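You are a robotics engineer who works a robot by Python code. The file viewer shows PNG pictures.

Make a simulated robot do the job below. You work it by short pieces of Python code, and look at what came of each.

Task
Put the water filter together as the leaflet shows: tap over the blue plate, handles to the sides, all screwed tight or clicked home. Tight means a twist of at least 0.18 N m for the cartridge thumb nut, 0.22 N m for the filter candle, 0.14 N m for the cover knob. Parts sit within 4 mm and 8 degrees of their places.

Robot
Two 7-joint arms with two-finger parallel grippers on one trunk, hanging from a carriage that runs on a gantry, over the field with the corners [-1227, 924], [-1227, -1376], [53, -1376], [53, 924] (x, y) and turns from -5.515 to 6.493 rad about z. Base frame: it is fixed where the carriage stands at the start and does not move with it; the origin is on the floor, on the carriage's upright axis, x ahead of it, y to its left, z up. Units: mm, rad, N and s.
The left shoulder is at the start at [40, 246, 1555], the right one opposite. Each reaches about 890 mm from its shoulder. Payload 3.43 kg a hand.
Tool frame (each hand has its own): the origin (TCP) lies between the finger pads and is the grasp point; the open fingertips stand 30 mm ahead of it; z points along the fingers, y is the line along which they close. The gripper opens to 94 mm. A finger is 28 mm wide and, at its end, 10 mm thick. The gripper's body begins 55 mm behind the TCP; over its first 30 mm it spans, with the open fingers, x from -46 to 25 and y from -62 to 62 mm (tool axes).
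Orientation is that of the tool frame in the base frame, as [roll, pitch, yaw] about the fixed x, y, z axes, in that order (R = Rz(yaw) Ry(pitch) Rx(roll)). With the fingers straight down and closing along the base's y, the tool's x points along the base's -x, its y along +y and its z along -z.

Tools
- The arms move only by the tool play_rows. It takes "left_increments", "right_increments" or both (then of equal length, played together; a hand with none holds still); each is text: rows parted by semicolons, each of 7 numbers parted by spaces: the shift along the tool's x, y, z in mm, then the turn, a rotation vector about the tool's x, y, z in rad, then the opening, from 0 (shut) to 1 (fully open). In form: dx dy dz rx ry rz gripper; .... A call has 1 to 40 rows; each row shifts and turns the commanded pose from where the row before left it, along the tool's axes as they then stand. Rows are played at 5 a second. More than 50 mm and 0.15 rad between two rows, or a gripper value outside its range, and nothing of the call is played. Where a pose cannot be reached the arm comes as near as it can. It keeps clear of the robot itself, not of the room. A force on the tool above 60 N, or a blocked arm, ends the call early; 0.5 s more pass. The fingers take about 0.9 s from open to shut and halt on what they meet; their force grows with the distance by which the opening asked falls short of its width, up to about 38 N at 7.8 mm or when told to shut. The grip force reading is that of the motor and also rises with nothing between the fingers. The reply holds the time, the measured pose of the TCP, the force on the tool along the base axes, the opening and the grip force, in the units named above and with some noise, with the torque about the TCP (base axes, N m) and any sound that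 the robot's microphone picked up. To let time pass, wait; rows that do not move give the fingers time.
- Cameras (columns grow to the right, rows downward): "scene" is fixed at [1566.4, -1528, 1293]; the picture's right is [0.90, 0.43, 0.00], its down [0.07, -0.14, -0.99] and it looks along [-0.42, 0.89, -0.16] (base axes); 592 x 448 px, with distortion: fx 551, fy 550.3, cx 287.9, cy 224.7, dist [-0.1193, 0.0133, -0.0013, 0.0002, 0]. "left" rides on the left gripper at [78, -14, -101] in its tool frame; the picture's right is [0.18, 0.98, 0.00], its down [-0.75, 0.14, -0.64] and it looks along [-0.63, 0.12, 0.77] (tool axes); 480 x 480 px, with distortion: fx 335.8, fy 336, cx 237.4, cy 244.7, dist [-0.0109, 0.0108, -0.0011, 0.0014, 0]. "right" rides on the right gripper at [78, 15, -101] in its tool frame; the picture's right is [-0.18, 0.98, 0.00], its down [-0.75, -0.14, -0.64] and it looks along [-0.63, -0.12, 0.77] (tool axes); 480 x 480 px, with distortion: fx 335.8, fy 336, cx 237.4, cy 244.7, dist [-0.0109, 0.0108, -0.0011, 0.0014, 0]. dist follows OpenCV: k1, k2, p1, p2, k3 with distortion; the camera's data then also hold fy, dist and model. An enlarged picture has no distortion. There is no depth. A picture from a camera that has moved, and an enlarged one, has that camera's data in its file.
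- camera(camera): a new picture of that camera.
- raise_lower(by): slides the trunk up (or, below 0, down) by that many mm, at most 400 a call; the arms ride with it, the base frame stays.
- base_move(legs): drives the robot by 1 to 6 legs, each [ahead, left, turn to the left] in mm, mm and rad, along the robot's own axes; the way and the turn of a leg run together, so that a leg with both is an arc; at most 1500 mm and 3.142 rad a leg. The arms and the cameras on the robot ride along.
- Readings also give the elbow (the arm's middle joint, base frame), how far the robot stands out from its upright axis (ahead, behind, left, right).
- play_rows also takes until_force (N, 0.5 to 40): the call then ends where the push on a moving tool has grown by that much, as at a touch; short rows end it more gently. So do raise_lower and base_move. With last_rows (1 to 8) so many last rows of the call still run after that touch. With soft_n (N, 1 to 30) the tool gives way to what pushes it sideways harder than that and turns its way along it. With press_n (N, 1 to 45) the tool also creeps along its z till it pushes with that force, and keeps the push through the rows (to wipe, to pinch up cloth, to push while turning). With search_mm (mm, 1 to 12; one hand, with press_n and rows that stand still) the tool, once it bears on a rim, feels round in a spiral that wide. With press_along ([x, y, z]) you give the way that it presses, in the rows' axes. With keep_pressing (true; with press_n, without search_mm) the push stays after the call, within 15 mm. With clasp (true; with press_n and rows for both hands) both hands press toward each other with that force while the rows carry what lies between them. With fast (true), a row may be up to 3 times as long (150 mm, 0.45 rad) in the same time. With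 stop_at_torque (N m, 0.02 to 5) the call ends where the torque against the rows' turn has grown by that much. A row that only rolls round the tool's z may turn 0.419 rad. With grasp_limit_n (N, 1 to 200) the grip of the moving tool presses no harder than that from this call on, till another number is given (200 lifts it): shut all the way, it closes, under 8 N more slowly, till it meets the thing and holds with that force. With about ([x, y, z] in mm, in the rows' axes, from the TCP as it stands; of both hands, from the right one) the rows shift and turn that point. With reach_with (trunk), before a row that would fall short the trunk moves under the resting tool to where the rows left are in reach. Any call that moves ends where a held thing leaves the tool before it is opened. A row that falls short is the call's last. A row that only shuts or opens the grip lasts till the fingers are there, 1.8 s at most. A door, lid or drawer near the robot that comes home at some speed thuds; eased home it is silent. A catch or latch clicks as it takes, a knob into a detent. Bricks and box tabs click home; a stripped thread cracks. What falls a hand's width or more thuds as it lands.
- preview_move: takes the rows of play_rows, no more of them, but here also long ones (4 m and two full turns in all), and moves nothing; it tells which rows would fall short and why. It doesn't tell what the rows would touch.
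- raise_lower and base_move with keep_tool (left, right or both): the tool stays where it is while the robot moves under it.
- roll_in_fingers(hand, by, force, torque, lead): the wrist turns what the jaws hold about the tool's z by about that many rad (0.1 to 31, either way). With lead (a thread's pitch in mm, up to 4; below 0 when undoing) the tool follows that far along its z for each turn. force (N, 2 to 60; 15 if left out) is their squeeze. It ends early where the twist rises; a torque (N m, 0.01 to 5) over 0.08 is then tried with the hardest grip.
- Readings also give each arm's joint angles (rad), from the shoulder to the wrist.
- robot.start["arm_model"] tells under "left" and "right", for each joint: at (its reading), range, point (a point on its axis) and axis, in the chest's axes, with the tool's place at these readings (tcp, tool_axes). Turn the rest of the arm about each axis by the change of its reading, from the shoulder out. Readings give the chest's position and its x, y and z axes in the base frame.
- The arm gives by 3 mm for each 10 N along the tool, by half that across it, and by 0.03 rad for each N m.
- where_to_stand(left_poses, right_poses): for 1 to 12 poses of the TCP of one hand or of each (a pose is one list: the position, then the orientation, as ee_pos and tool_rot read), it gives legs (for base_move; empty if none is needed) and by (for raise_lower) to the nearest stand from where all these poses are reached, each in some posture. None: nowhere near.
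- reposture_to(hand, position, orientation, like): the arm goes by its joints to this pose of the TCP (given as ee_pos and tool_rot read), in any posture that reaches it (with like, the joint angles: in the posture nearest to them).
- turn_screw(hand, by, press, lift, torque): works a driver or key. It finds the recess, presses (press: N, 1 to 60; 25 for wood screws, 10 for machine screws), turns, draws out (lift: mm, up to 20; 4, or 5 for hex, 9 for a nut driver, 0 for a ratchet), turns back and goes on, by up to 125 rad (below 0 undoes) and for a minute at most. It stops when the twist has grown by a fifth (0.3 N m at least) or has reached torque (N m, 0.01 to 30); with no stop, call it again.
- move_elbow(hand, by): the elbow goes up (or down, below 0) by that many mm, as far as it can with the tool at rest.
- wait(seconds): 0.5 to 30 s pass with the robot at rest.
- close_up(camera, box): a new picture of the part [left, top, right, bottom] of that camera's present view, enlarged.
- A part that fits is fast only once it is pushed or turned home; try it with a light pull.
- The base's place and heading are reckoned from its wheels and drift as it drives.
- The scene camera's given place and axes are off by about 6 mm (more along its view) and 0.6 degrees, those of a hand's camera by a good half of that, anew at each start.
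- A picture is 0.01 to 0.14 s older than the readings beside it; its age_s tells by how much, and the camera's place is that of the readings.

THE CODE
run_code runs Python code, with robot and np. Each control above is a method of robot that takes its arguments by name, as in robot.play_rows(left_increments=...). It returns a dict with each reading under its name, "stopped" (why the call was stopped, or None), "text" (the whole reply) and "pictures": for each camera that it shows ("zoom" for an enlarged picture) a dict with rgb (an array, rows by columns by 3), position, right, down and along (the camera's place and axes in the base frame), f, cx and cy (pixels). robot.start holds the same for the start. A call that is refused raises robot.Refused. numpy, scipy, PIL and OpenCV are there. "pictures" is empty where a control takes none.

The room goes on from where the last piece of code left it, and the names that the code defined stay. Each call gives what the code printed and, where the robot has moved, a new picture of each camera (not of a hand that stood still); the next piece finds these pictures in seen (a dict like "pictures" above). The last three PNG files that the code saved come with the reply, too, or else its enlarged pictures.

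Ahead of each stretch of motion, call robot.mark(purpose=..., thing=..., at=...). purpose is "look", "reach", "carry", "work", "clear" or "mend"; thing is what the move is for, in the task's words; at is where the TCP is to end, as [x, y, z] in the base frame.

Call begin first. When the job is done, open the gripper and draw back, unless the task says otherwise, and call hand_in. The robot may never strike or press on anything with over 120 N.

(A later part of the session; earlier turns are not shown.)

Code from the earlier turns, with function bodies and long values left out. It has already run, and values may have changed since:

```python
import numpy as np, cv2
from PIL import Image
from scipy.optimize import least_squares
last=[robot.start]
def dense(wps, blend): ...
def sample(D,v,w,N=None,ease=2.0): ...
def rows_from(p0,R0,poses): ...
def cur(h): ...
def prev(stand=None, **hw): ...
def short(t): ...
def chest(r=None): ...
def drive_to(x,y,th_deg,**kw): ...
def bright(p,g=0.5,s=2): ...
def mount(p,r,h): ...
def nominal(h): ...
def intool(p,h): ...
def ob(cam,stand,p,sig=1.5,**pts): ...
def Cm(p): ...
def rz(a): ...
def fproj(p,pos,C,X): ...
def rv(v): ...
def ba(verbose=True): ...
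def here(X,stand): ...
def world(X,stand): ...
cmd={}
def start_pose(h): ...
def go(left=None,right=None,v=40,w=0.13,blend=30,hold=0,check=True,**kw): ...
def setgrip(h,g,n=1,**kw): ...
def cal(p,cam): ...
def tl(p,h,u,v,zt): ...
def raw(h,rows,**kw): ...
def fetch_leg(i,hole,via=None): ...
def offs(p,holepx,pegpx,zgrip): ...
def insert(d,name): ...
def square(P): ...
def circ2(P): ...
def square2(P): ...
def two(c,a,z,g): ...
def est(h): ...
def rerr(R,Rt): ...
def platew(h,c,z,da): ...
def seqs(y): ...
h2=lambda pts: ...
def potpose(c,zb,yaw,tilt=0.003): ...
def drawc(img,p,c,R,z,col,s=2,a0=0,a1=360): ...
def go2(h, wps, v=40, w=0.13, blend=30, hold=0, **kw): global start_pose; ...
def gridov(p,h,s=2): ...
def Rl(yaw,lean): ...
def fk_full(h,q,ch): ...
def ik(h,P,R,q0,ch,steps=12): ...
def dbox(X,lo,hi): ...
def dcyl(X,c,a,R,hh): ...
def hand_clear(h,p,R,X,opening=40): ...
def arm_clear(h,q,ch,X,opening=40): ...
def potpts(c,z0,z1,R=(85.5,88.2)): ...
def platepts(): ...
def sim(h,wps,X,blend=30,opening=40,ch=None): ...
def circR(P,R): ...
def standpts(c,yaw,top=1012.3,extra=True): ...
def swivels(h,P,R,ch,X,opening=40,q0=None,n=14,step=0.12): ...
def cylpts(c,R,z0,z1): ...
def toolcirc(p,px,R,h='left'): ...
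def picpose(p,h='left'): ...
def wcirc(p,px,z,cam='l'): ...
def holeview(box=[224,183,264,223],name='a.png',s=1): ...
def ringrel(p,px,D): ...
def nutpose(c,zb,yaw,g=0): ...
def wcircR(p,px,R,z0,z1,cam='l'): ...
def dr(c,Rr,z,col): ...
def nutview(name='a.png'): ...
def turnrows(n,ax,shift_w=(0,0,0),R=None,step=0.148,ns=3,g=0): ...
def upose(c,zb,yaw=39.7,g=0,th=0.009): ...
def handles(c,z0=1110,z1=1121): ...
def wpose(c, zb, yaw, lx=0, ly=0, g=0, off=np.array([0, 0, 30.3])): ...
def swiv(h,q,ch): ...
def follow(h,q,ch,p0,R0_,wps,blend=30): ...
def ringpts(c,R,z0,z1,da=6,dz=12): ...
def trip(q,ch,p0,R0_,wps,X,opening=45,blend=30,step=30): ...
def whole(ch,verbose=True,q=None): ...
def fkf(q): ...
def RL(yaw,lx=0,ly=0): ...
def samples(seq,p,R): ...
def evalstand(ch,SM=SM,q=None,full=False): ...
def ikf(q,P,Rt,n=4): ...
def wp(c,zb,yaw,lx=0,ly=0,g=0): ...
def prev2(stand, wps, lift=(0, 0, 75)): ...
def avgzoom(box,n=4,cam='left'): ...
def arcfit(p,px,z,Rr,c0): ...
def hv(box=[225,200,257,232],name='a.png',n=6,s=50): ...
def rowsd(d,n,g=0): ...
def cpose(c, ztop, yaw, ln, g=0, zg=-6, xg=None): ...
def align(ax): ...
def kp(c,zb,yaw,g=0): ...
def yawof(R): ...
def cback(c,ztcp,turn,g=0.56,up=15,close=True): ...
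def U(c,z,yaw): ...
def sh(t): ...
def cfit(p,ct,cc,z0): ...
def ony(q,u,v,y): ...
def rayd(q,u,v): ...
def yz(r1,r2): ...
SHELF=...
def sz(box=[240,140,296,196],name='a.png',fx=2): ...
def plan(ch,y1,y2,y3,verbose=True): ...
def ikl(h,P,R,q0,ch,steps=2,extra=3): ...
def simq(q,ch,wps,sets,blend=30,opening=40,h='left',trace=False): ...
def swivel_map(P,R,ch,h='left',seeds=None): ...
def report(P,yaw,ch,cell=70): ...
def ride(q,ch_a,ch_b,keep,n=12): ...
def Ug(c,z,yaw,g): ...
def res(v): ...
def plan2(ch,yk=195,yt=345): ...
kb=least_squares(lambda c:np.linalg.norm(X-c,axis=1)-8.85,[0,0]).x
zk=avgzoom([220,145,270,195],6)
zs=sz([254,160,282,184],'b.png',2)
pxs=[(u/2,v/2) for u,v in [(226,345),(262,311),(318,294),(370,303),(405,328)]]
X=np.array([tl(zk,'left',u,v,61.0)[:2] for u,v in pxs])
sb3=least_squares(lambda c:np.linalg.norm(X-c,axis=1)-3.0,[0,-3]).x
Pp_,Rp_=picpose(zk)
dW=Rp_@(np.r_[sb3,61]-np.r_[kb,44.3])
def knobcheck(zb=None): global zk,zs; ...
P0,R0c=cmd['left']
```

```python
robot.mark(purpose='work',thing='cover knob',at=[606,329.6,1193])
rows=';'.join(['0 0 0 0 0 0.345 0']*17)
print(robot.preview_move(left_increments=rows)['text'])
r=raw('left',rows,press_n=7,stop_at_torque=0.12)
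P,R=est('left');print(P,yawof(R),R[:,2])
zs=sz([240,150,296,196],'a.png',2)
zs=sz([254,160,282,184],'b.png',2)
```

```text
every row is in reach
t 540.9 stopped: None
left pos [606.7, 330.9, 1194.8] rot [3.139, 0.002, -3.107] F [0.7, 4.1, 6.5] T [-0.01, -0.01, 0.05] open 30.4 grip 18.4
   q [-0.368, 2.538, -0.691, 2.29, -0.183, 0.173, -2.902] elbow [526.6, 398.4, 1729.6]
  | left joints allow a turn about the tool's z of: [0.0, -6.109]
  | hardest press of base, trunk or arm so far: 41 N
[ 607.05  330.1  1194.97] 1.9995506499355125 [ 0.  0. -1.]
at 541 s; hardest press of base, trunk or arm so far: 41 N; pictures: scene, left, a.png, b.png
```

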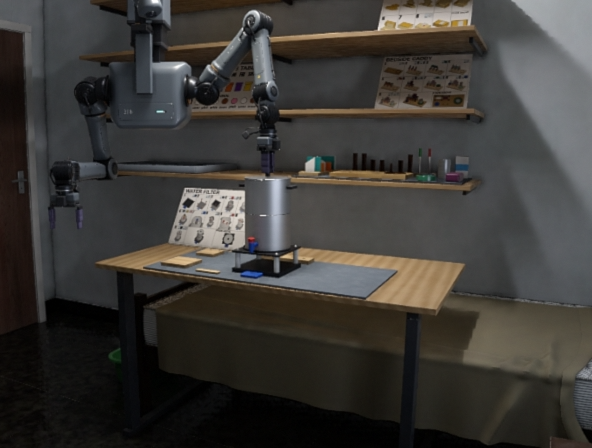

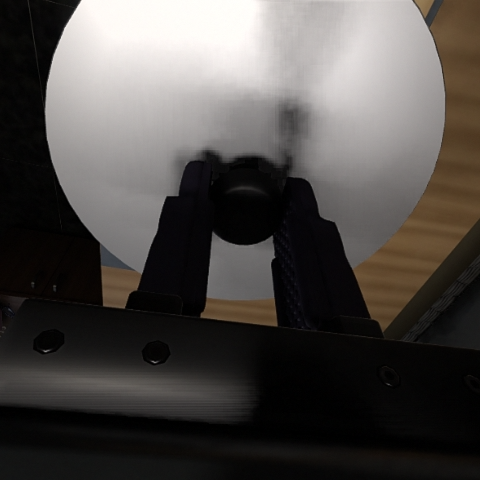

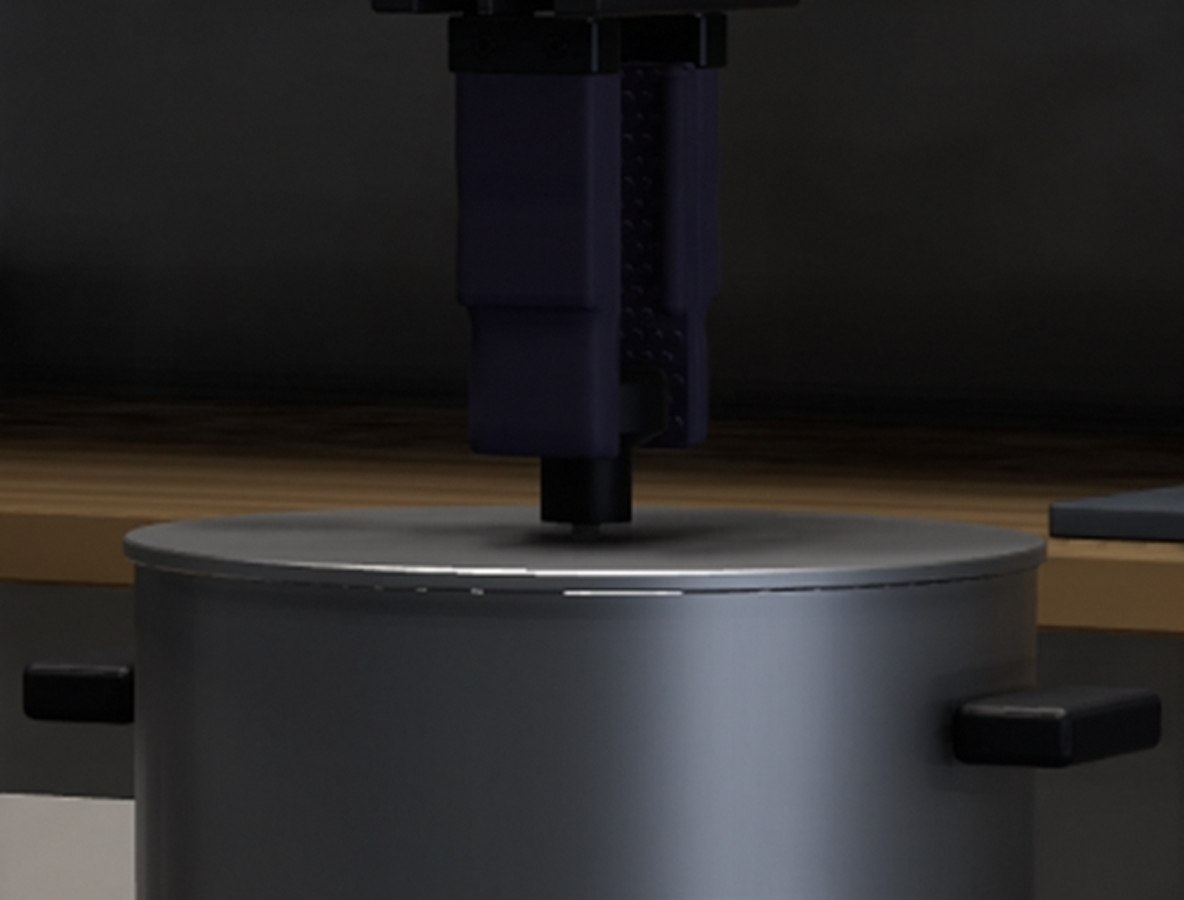

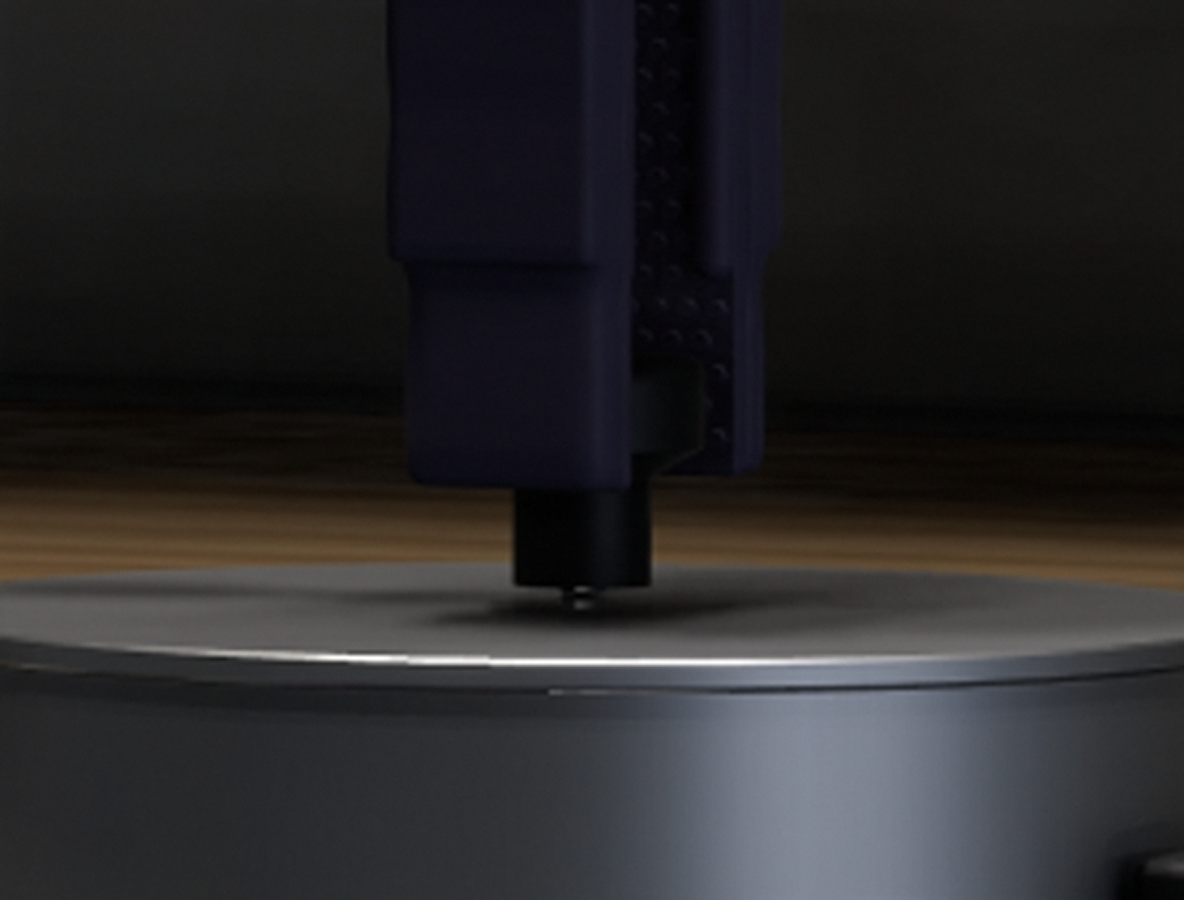

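```python
def kback(turn,up=2.5,g=0.48,dxy=(0,0)):
    n=int(np.ceil(turn/0.41))
    rows=['0 0 %g 0 0 0 %g'%(-up,g),'0 0 0 0 0 0 %g'%g]+['0 0 0 0 0 %.4f %g'%(-turn/n,g)]*n
    rows=';'.join(rows);t=robot.preview_move(left_increments=rows)['text']
    if 'every row' not in t: raise RuntimeError(t)
    r=raw('left',rows);P,R=est('left');print(P,yawof(R))
    z=avgzoom([190,150,310,270],4);Image.fromarray(np.array(bright(z,0.5,2))).save('a.png');return z
zk=kback(5.95)
```

```text
t 544.6 stopped: None
left pos [606.1, 328.7, 1195.7] rot [3.141, -0.001, 2.851] F [0.4, -0.4, -0.8] T [0.0, 0.02, 0.05] open 45.2 grip 0.1
   q [0.328, 1.997, -0.764, 2.258, -1.012, 0.073, 2.864] elbow [561.8, 567.4, 1610.7]
  | left joints allow a turn about the tool's z of: [5.934, -0.175]
  | hardest press of base, trunk or arm so far: 41 N
[ 606.21  328.5  1195.76] -16.700671511855422
at 545 s; hardest press of base, trunk or arm so far: 41 N; pictures: scene, left, a.png
```

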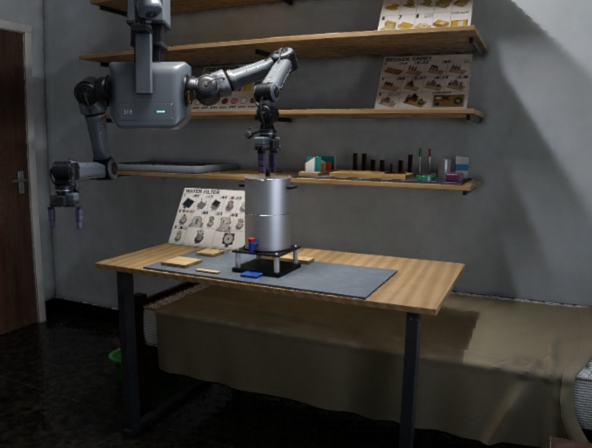

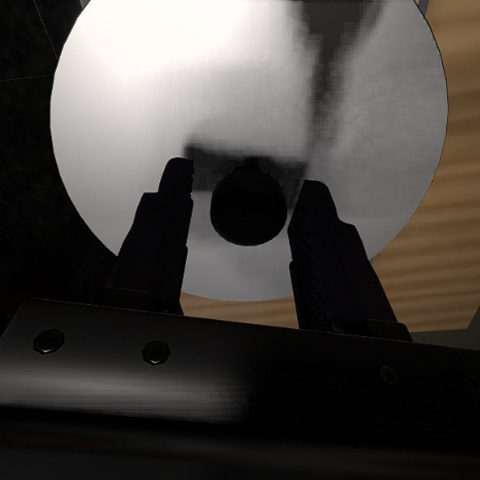

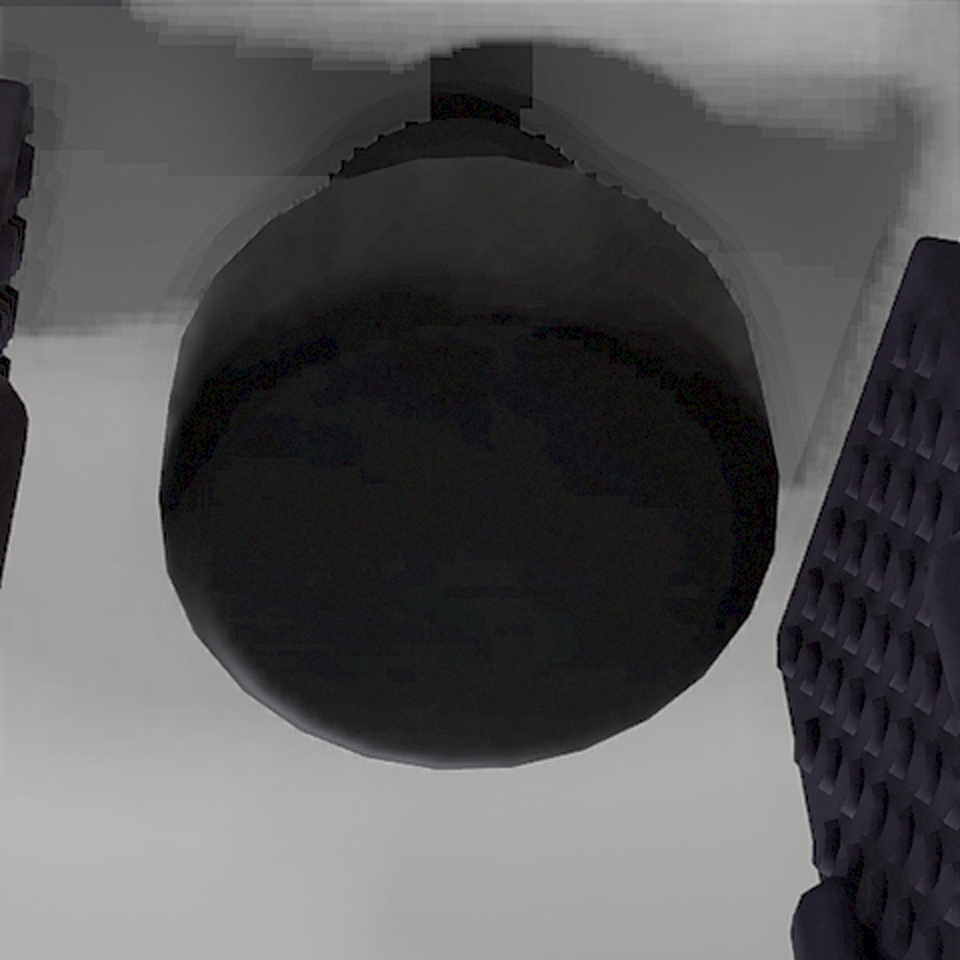

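```python
px=[(u/2,v/2) for u,v in [(160,497),(168,570),(197,636),(245,692),(303,732),(368,757),(440,769),(512,767),(582,750),(648,720),(705,675),(749,617),(775,548),(779,475)]]
c3,e_=toolcirc(zk,px,15.93);print(c3,e_)
q=np.array(last[0]['left_joint angles']);print(arm_clear('left',q,chest(),SHELF))
r=raw('left','%.2f %.2f 1.0 0 0 0 0.42;0 0 0 0 0 0 0'%(np.clip(c3[0],-3,3),np.clip(c3[1],-3,3)))
r=raw('left',';'.join(['0 0 0 0 0 0.35 0']*17),press_n=7,stop_at_torque=0.12)
P,R=est('left');print(P,yawof(R),R[:,2])
zs=sz([240,150,296,196],'a.png',2)
zs=sz([254,160,282,184],'b.png',2)
```

```text
[-0.32  1.95 16.47] 0.12546717641272842
{'fore': 141.6, 'elbow': 78.1, 'j5': 386.6, 'j6': 414.3, 'body': 418.6, 'cam': 443.0, 'fing': 419.5}
t 545.9 stopped: None
left pos [606.6, 329.1, 1194.5] rot [-3.141, -0.002, 2.849] F [0.2, -0.3, -0.8] T [-0.01, -0.02, 0.01] open 30.2 grip 18.9
   q [0.328, 2.0, -0.775, 2.255, -1.004, 0.072, 2.855] elbow [563.1, 568.4, 1612.2]
  | left joints allow a turn about the tool's z of: [5.934, -0.175]
  | hardest press of base, trunk or arm so far: 41 N
t 549.8 stopped: None
left pos [608.1, 330.3, 1192.8] rot [3.14, -0.001, -3.103] F [-0.5, 1.6, 7.9] T [0.0, -0.01, 0.02] open 30.2 grip 18.2
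   q [-0.108, 2.276, -0.653, 2.272, -0.574, 0.141, -3.002] elbow [551.6, 486.3, 1689.0]
  | left joints allow a turn about the tool's z of: [0.0, -6.109]
  | hardest press of base, trunk or arm so far: 41 N
[ 607.96  330.28 1192.74] 2.2220881017529415 [-0.  0. -1.]
at 550 s; hardest press of base, trunk or arm so far: 41 N; pictures: scene, left, a.png, b.png
```

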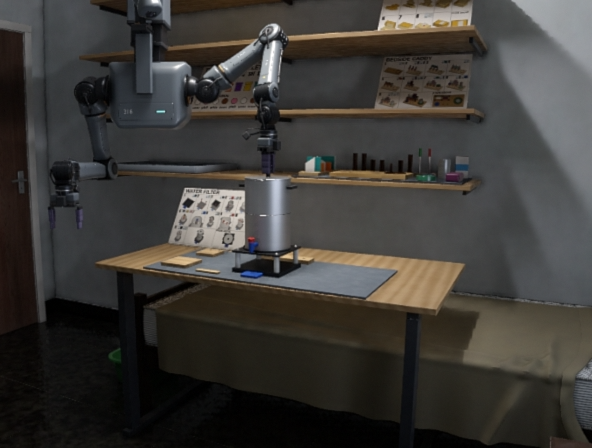

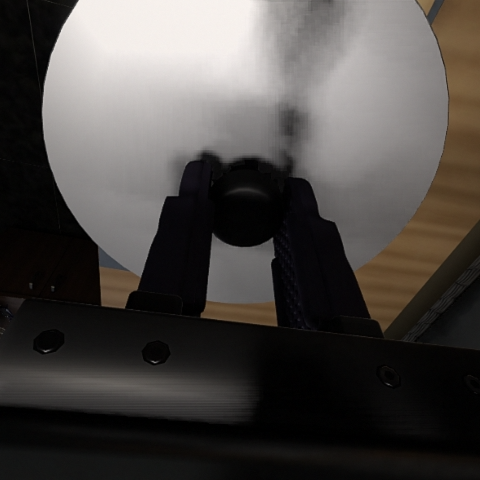

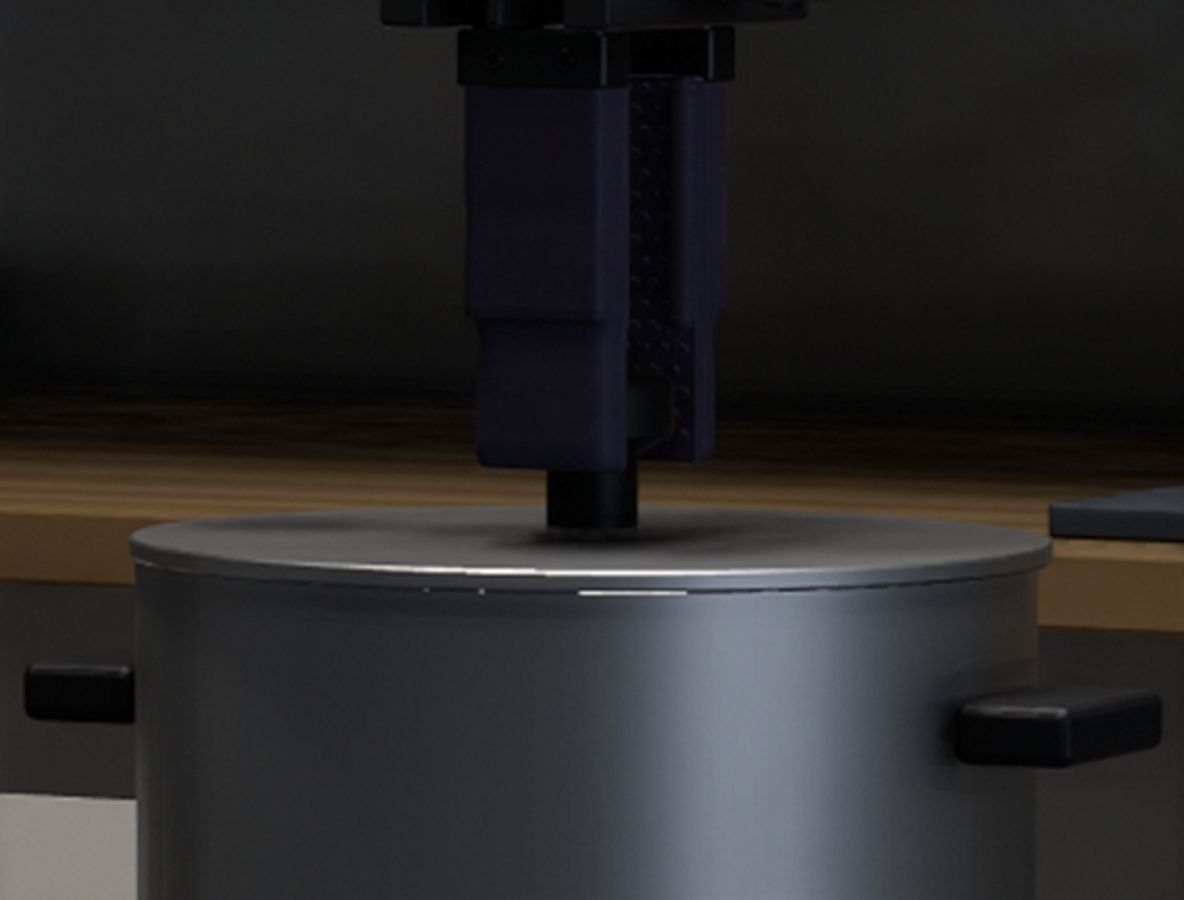

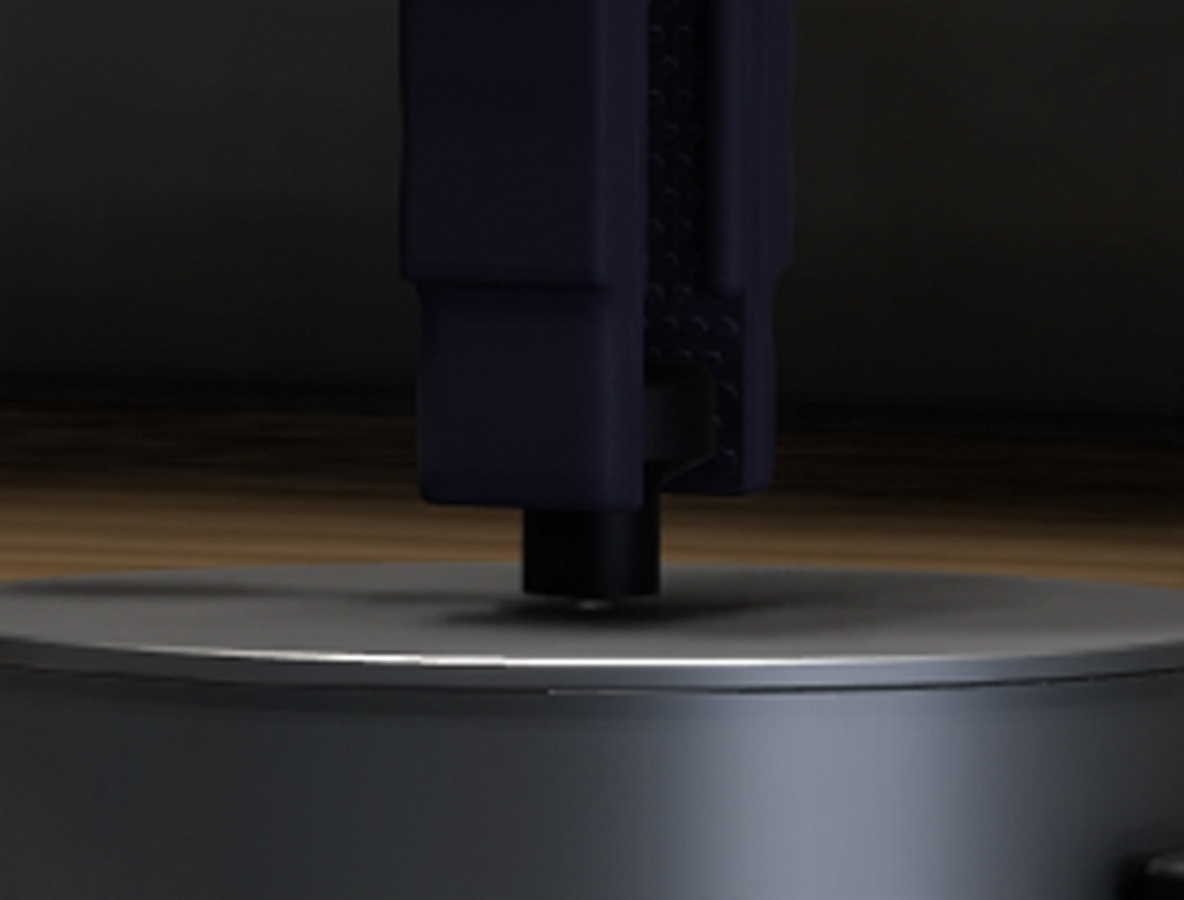

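```python
zk=kback(5.95)
q=np.array(last[0]['left_joint angles']);print(arm_clear('left',q,chest(),SHELF))
```

```text
t 553.6 stopped: None
left pos [606.8, 329.8, 1192.9] rot [3.139, -0.002, 2.849] F [0.4, 1.3, 0.1] T [0.02, 0.0, -0.03] open 45.6 grip 0.0
   q [0.393, 1.965, -0.813, 2.25, -1.047, 0.054, 2.847] elbow [563.3, 573.7, 1600.6]
  | left joints allow a turn about the tool's z of: [5.934, -0.175]
  | hardest press of base, trunk or arm so far: 41 N
[ 607.02  329.8  1192.65] -16.764530216030504
{'fore': 141.9, 'elbow': 79.9, 'j5': 386.8, 'j6': 413.1, 'body': 417.7, 'cam': 442.0, 'fing': 417.7}
at 554 s; hardest press of base, trunk or arm so far: 41 N; pictures: scene, left, a.png
```

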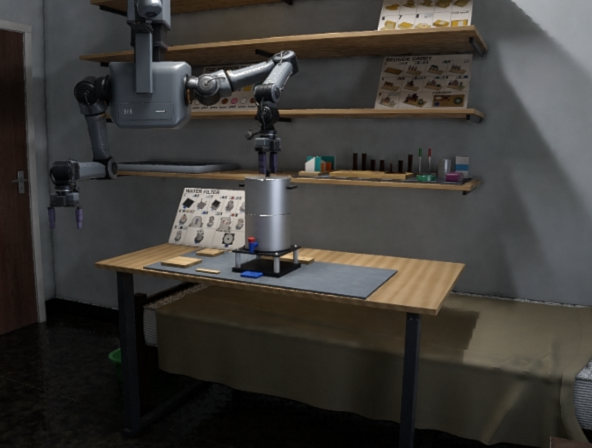

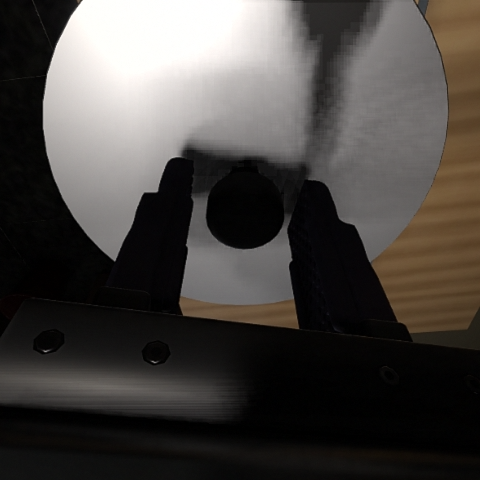

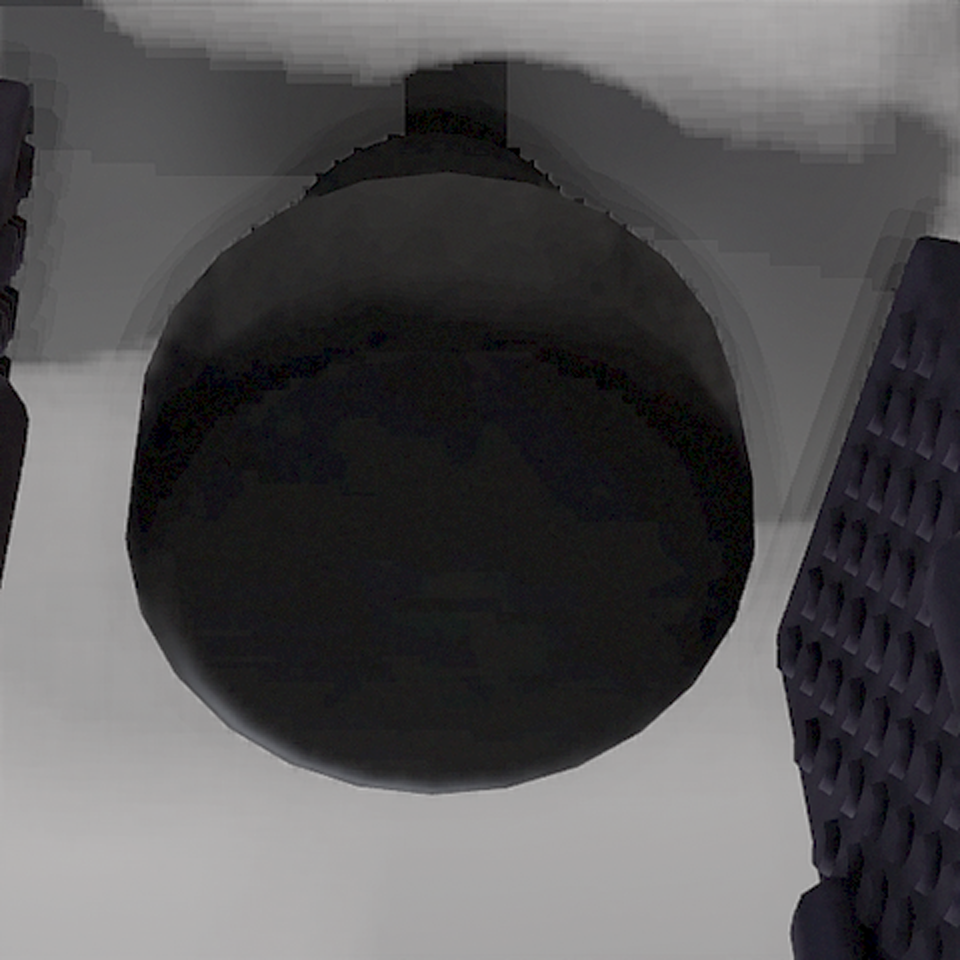

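```python
px=[(u/2,v/2) for u,v in [(126,540),(140,613),(175,675),(228,728),(290,765),(360,786),(435,794),(508,787),(578,766),(642,730),(696,682),(735,620),(755,550)]]
c3,e_=toolcirc(zk,px,15.93);print(c3,e_)
r=raw('left','%.2f %.2f 0 0 0 0 0.42;0 0 0 0 0 0 0'%(np.clip(c3[0],-3,3),np.clip(c3[1],-3,3)))
r=raw('left',';'.join(['0 0 0 0 0 0.35 0']*17),press_n=7,stop_at_torque=0.12)
P,R=est('left');print(P,yawof(R),R[:,2])
zs=sz([240,150,296,196],'a.png',2)
zs=sz([254,160,282,184],'b.png',2)
```

```text
[-0.44  0.38 14.2 ] 0.0941952492891005
t 554.8 stopped: None
left pos [607.0, 330.8, 1191.9] rot [-3.141, -0.001, 2.85] F [-0.9, -0.3, 0.5] T [-0.01, 0.01, 0.03] open 30.4 grip 18.4
   q [0.393, 1.967, -0.815, 2.248, -1.045, 0.056, 2.845] elbow [563.3, 573.7, 1600.6]
  | left joints allow a turn about the tool's z of: [5.934, -0.175]
  | hardest press of base, trunk or arm so far: 41 N
t 558.7 stopped: None
left pos [608.8, 330.5, 1190.7] rot [3.14, 0.002, -3.104] F [0.3, 2.0, 7.8] T [0.01, 0.0, 0.07] open 30.4 grip 18.7
   q [-0.052, 2.218, -0.654, 2.269, -0.651, 0.122, -3.023] elbow [554.6, 506.9, 1680.9]
  | left joints allow a turn about the tool's z of: [0.0, -6.109]
  | hardest press of base, trunk or arm so far: 41 N
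[ 608.48  330.38 1191.57] 2.0929565912988375 [ 0.  0. -1.]
at 559 s; hardest press of base, trunk or arm so far: 41 N; pictures: scene, left, a.png, b.png
```

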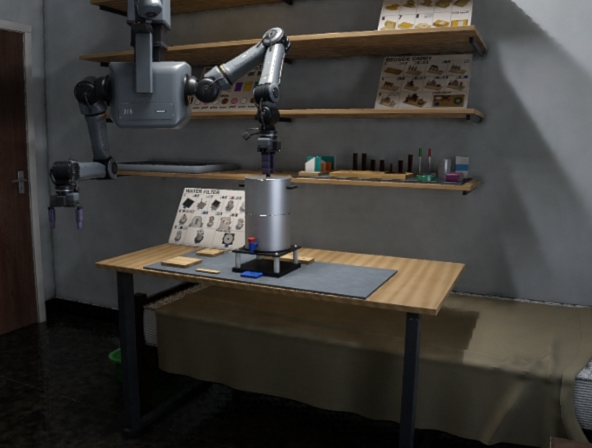

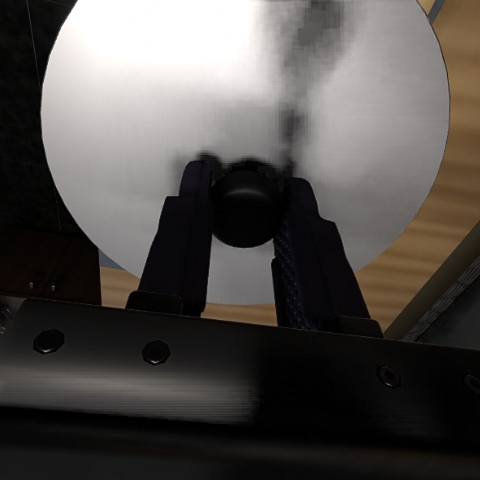

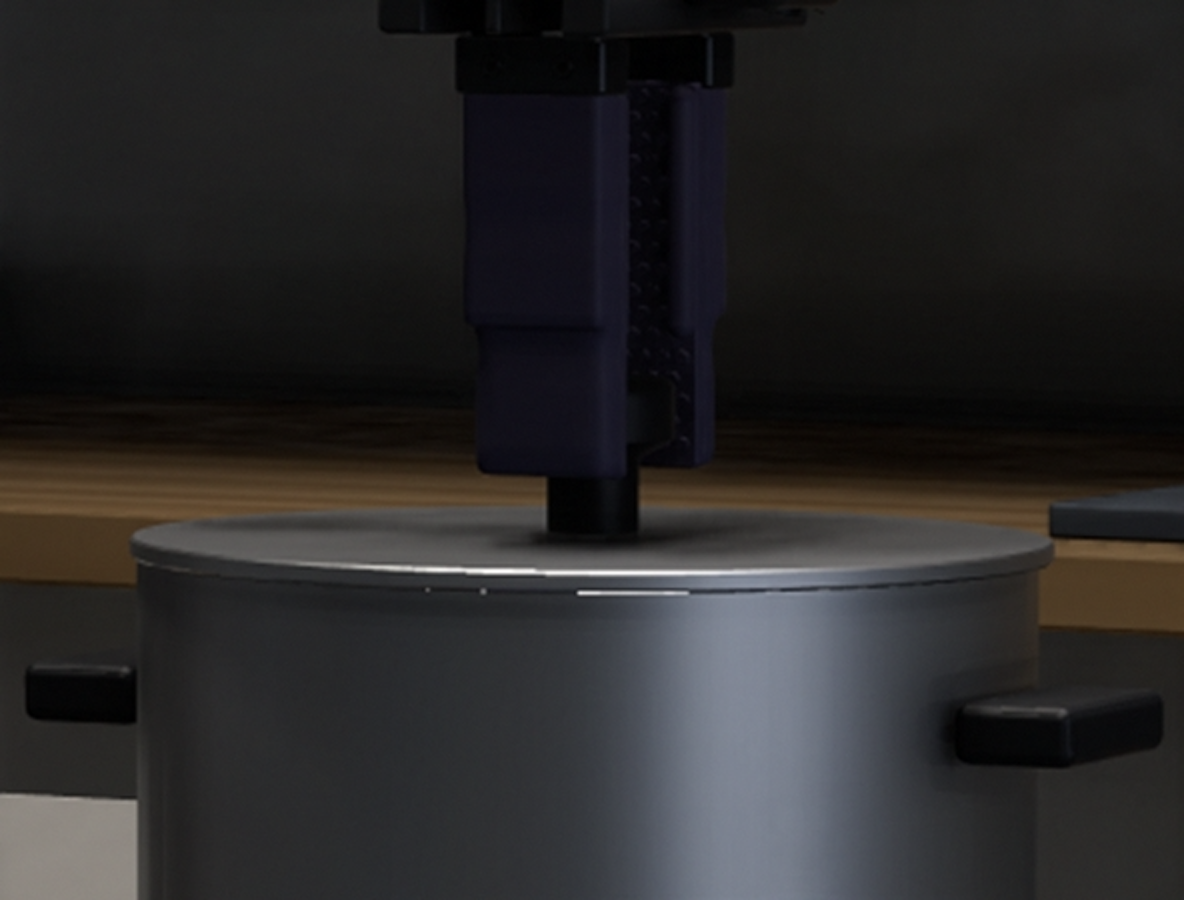

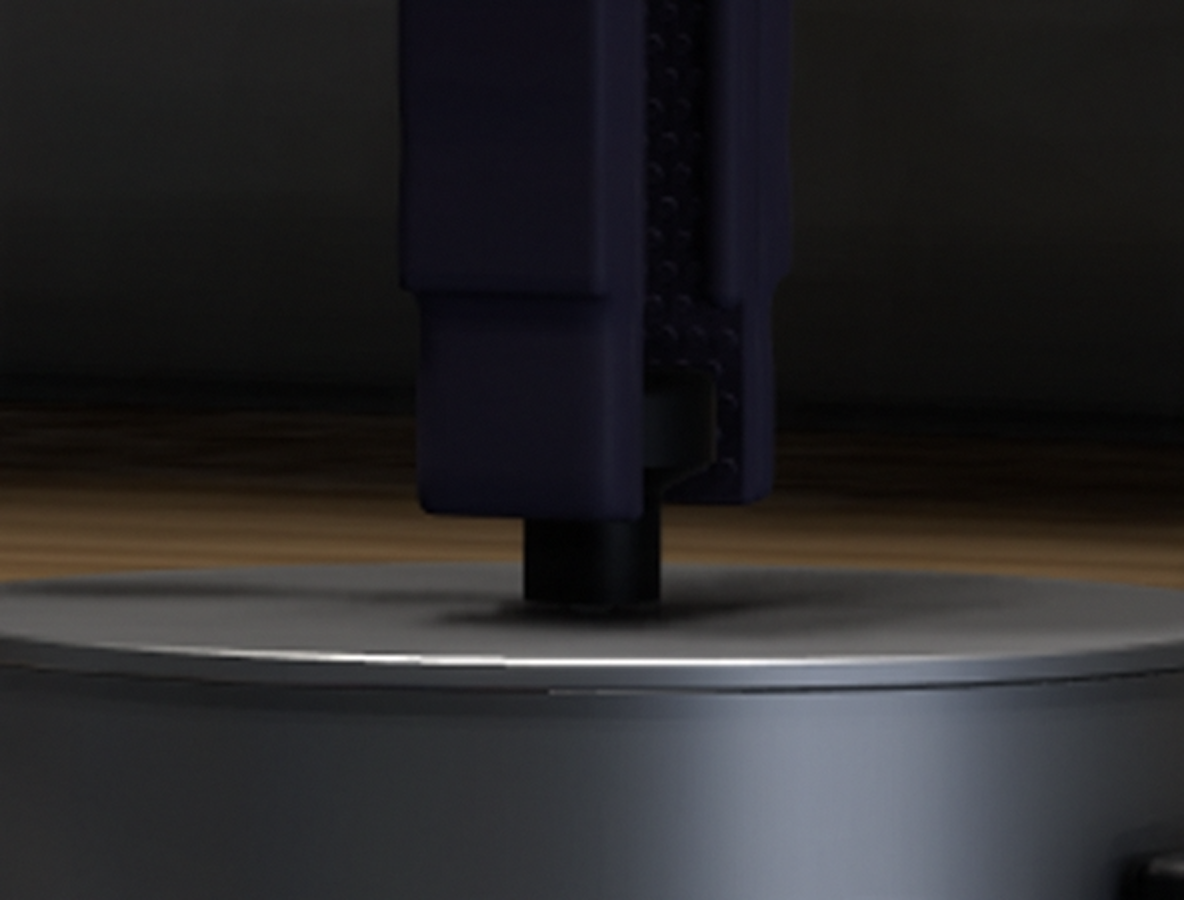

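```python
zk=kback(5.95,up=3.0)
q=np.array(last[0]['left_joint angles']);print(arm_clear('left',q,chest(),SHELF))
```

```text
t 562.5 stopped: None
left pos [608.4, 330.8, 1190.8] rot [-3.14, -0.002, 2.859] F [-0.2, 0.0, -0.6] T [-0.01, -0.01, -0.01] open 45.4 grip 0.0
   q [0.428, 1.955, -0.841, 2.244, -1.059, 0.049, 2.843] elbow [566.3, 579.7, 1597.0]
  | left joints allow a turn about the tool's z of: [5.934, -0.175]
  | hardest press of base, trunk or arm so far: 41 N
[ 607.56  329.42 1190.79] -16.271257830341433
{'fore': 140.1, 'elbow': 79.6, 'j5': 384.8, 'j6': 409.9, 'body': 414.9, 'cam': 440.2, 'fing': 415.1}
at 562 s; hardest press of base, trunk or arm so far: 41 N; pictures: scene, left, a.png
```

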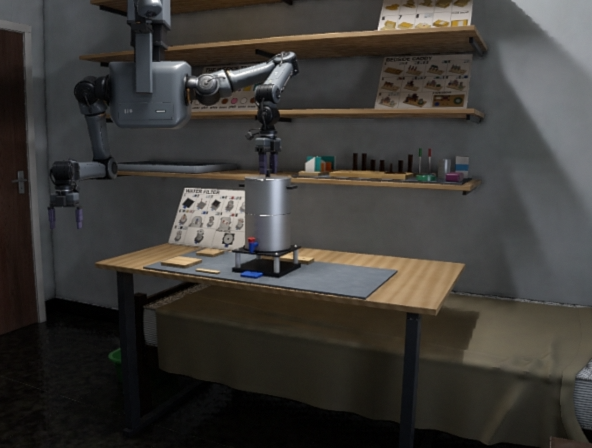

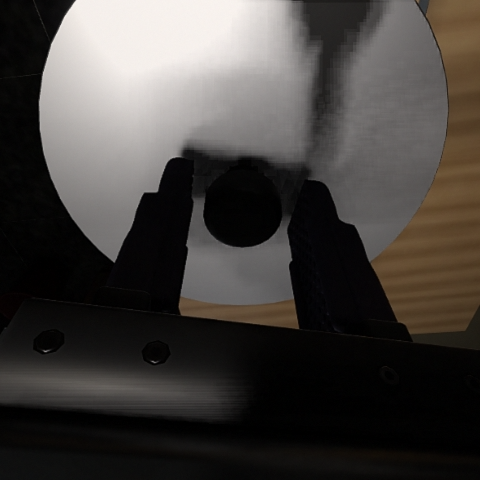

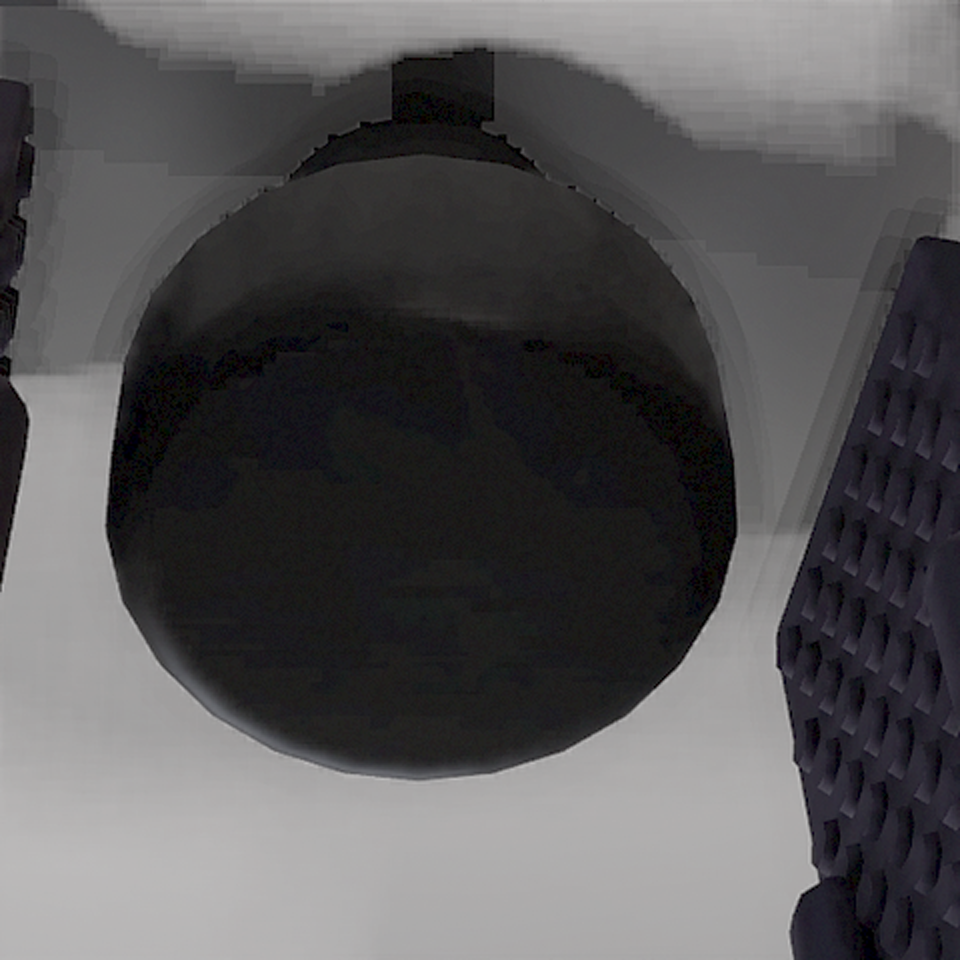

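```python
px=[(u/2,v/2) for u,v in [(106,528),(120,597),(158,662),(210,712),(272,750),(345,772),(418,779),(492,772),(562,751),(626,715),(680,665),(718,603),(737,532)]]
c3,e_=toolcirc(zk,px,15.93);print(c3,e_)
r=raw('left','%.2f %.2f 0 0 0 0 0.42;0 0 0 0 0 0 0'%(np.clip(c3[0],-3,3),np.clip(c3[1],-3,3)))
P,R=est('left');d=R.T@np.array([-1.6,-0.6,0])
r=raw('left',';'.join(['%.2f %.2f 0 0 0 0.13 0'%(d[0],d[1])]+['0 0 0 0 0 0.22 0']*6+['0 0 0 0 0 0.32 0']*14),press_n=8,stop_at_torque=0.12)
P,R=est('left');print(P,yawof(R),R[:,2])
zs=sz([240,150,296,196],'a.png',2)
zs=sz([254,160,282,184],'b.png',2)
```

```text
[ 0.31 -0.74 14.33] 0.07241760621861815
t 563.7 stopped: None
left pos [605.7, 329.4, 1190.6] rot [3.141, -0.001, 2.847] F [-0.1, -0.8, 0.6] T [-0.02, 0.0, 0.02] open 30.3 grip 18.8
   q [0.424, 1.951, -0.84, 2.246, -1.061, 0.045, 2.838] elbow [565.5, 576.0, 1597.0]
  | left joints allow a turn about the tool's z of: [5.934, -0.175]
  | hardest press of base, trunk or arm so far: 41 N
t 568.4 stopped: None
left pos [607.4, 330.4, 1188.7] rot [3.142, 0.004, -3.083] F [-0.5, 2.3, 9.3] T [0.02, 0.03, 0.05] open 30.3 grip 18.4
   q [-0.016, 2.178, -0.66, 2.269, -0.698, 0.103, -3.009] elbow [557.5, 516.1, 1668.0]
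  | left joints allow a turn about the tool's z of: [0.0, -6.109]
  | hardest press of base, trunk or arm so far: 41 N
[ 607.24  329.89 1189.09] 3.3949529598364414 [ 0.  0. -1.]
at 568 s; hardest press of base, trunk or arm so far: 41 N; pictures: scene, left, a.png, b.png
```

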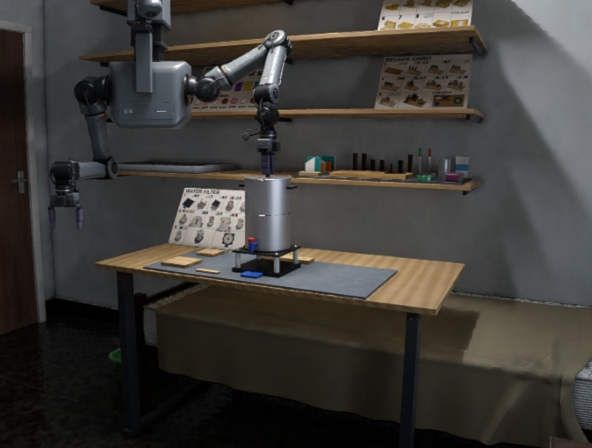

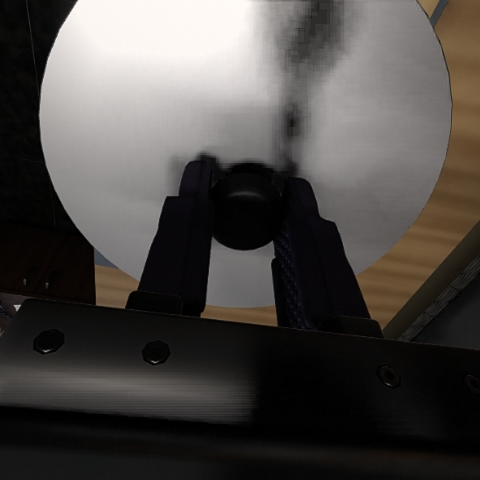

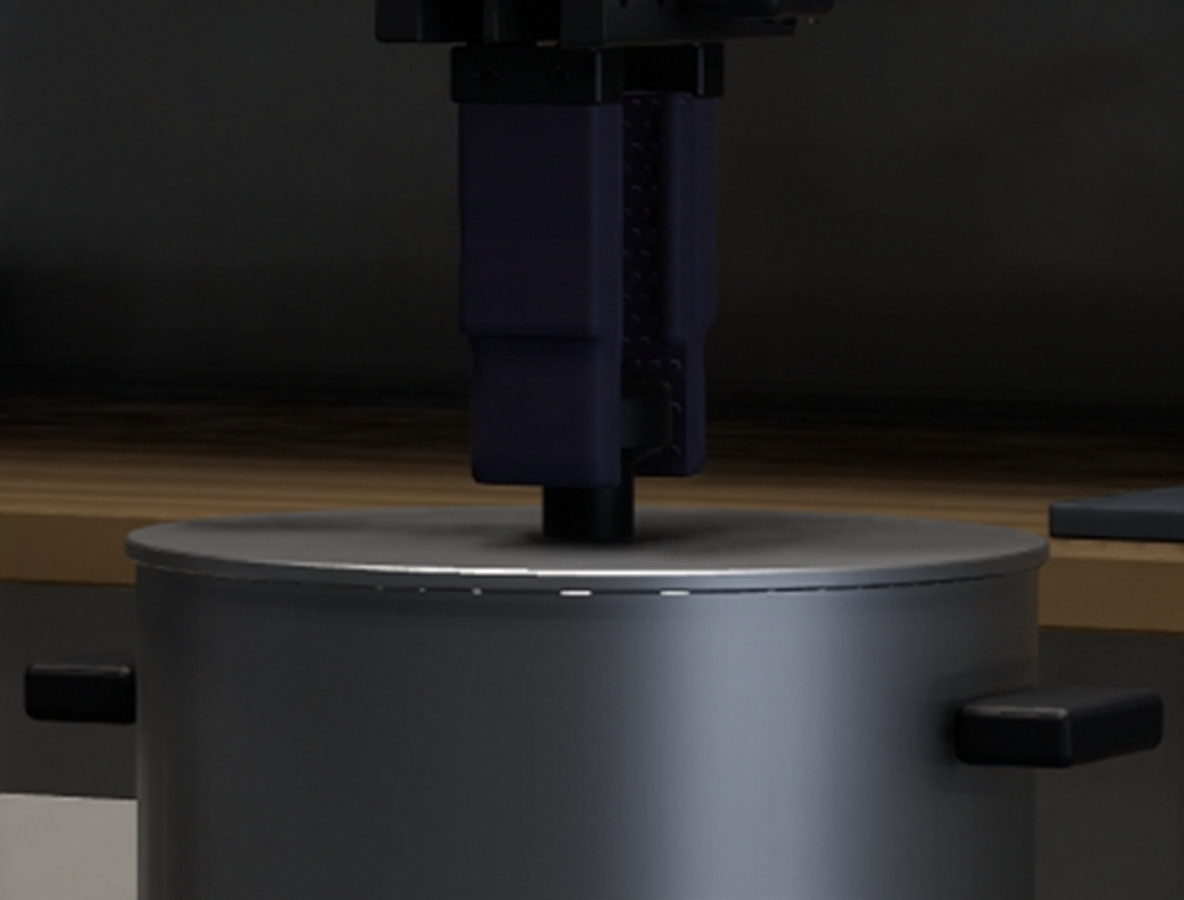

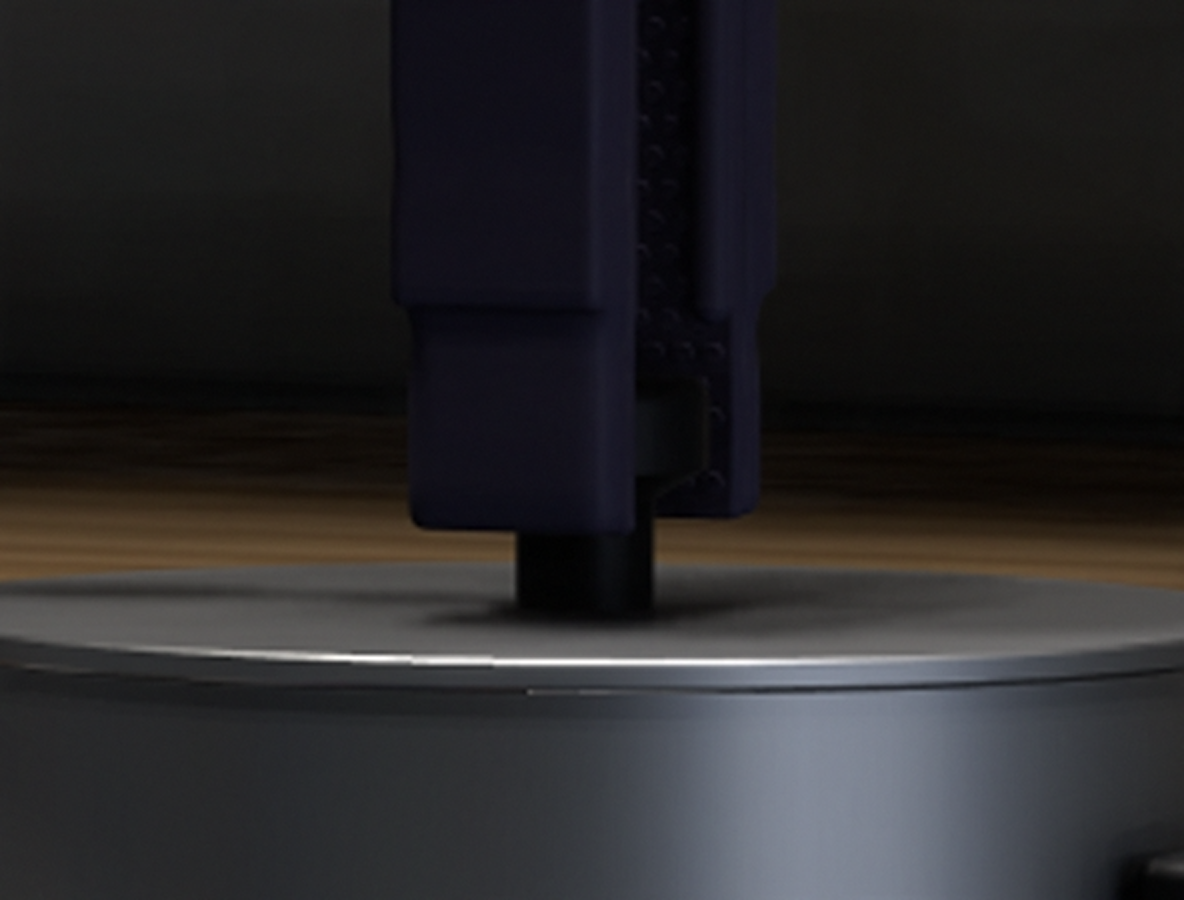

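```python
zk=kback(2.45,up=4.0)
```

```text
t 570.4 stopped: None
left pos [605.8, 329.2, 1191.8] rot [3.142, 0.001, -0.629] F [0.3, -1.0, 0.1] T [-0.02, 0.03, -0.01] open 45.4 grip 0.0
   q [0.215, 2.044, -0.73, 2.258, -0.916, 0.077, -0.607] elbow [560.6, 554.6, 1628.9]
  | left joints allow a turn about the tool's z of: [2.443, -3.665]
  | hardest press of base, trunk or arm so far: 41 N
[ 605.59  329.26 1191.55] 143.88810098933524
at 570 s; hardest press of base, trunk or arm so far: 41 N; pictures: scene, left, a.png
```

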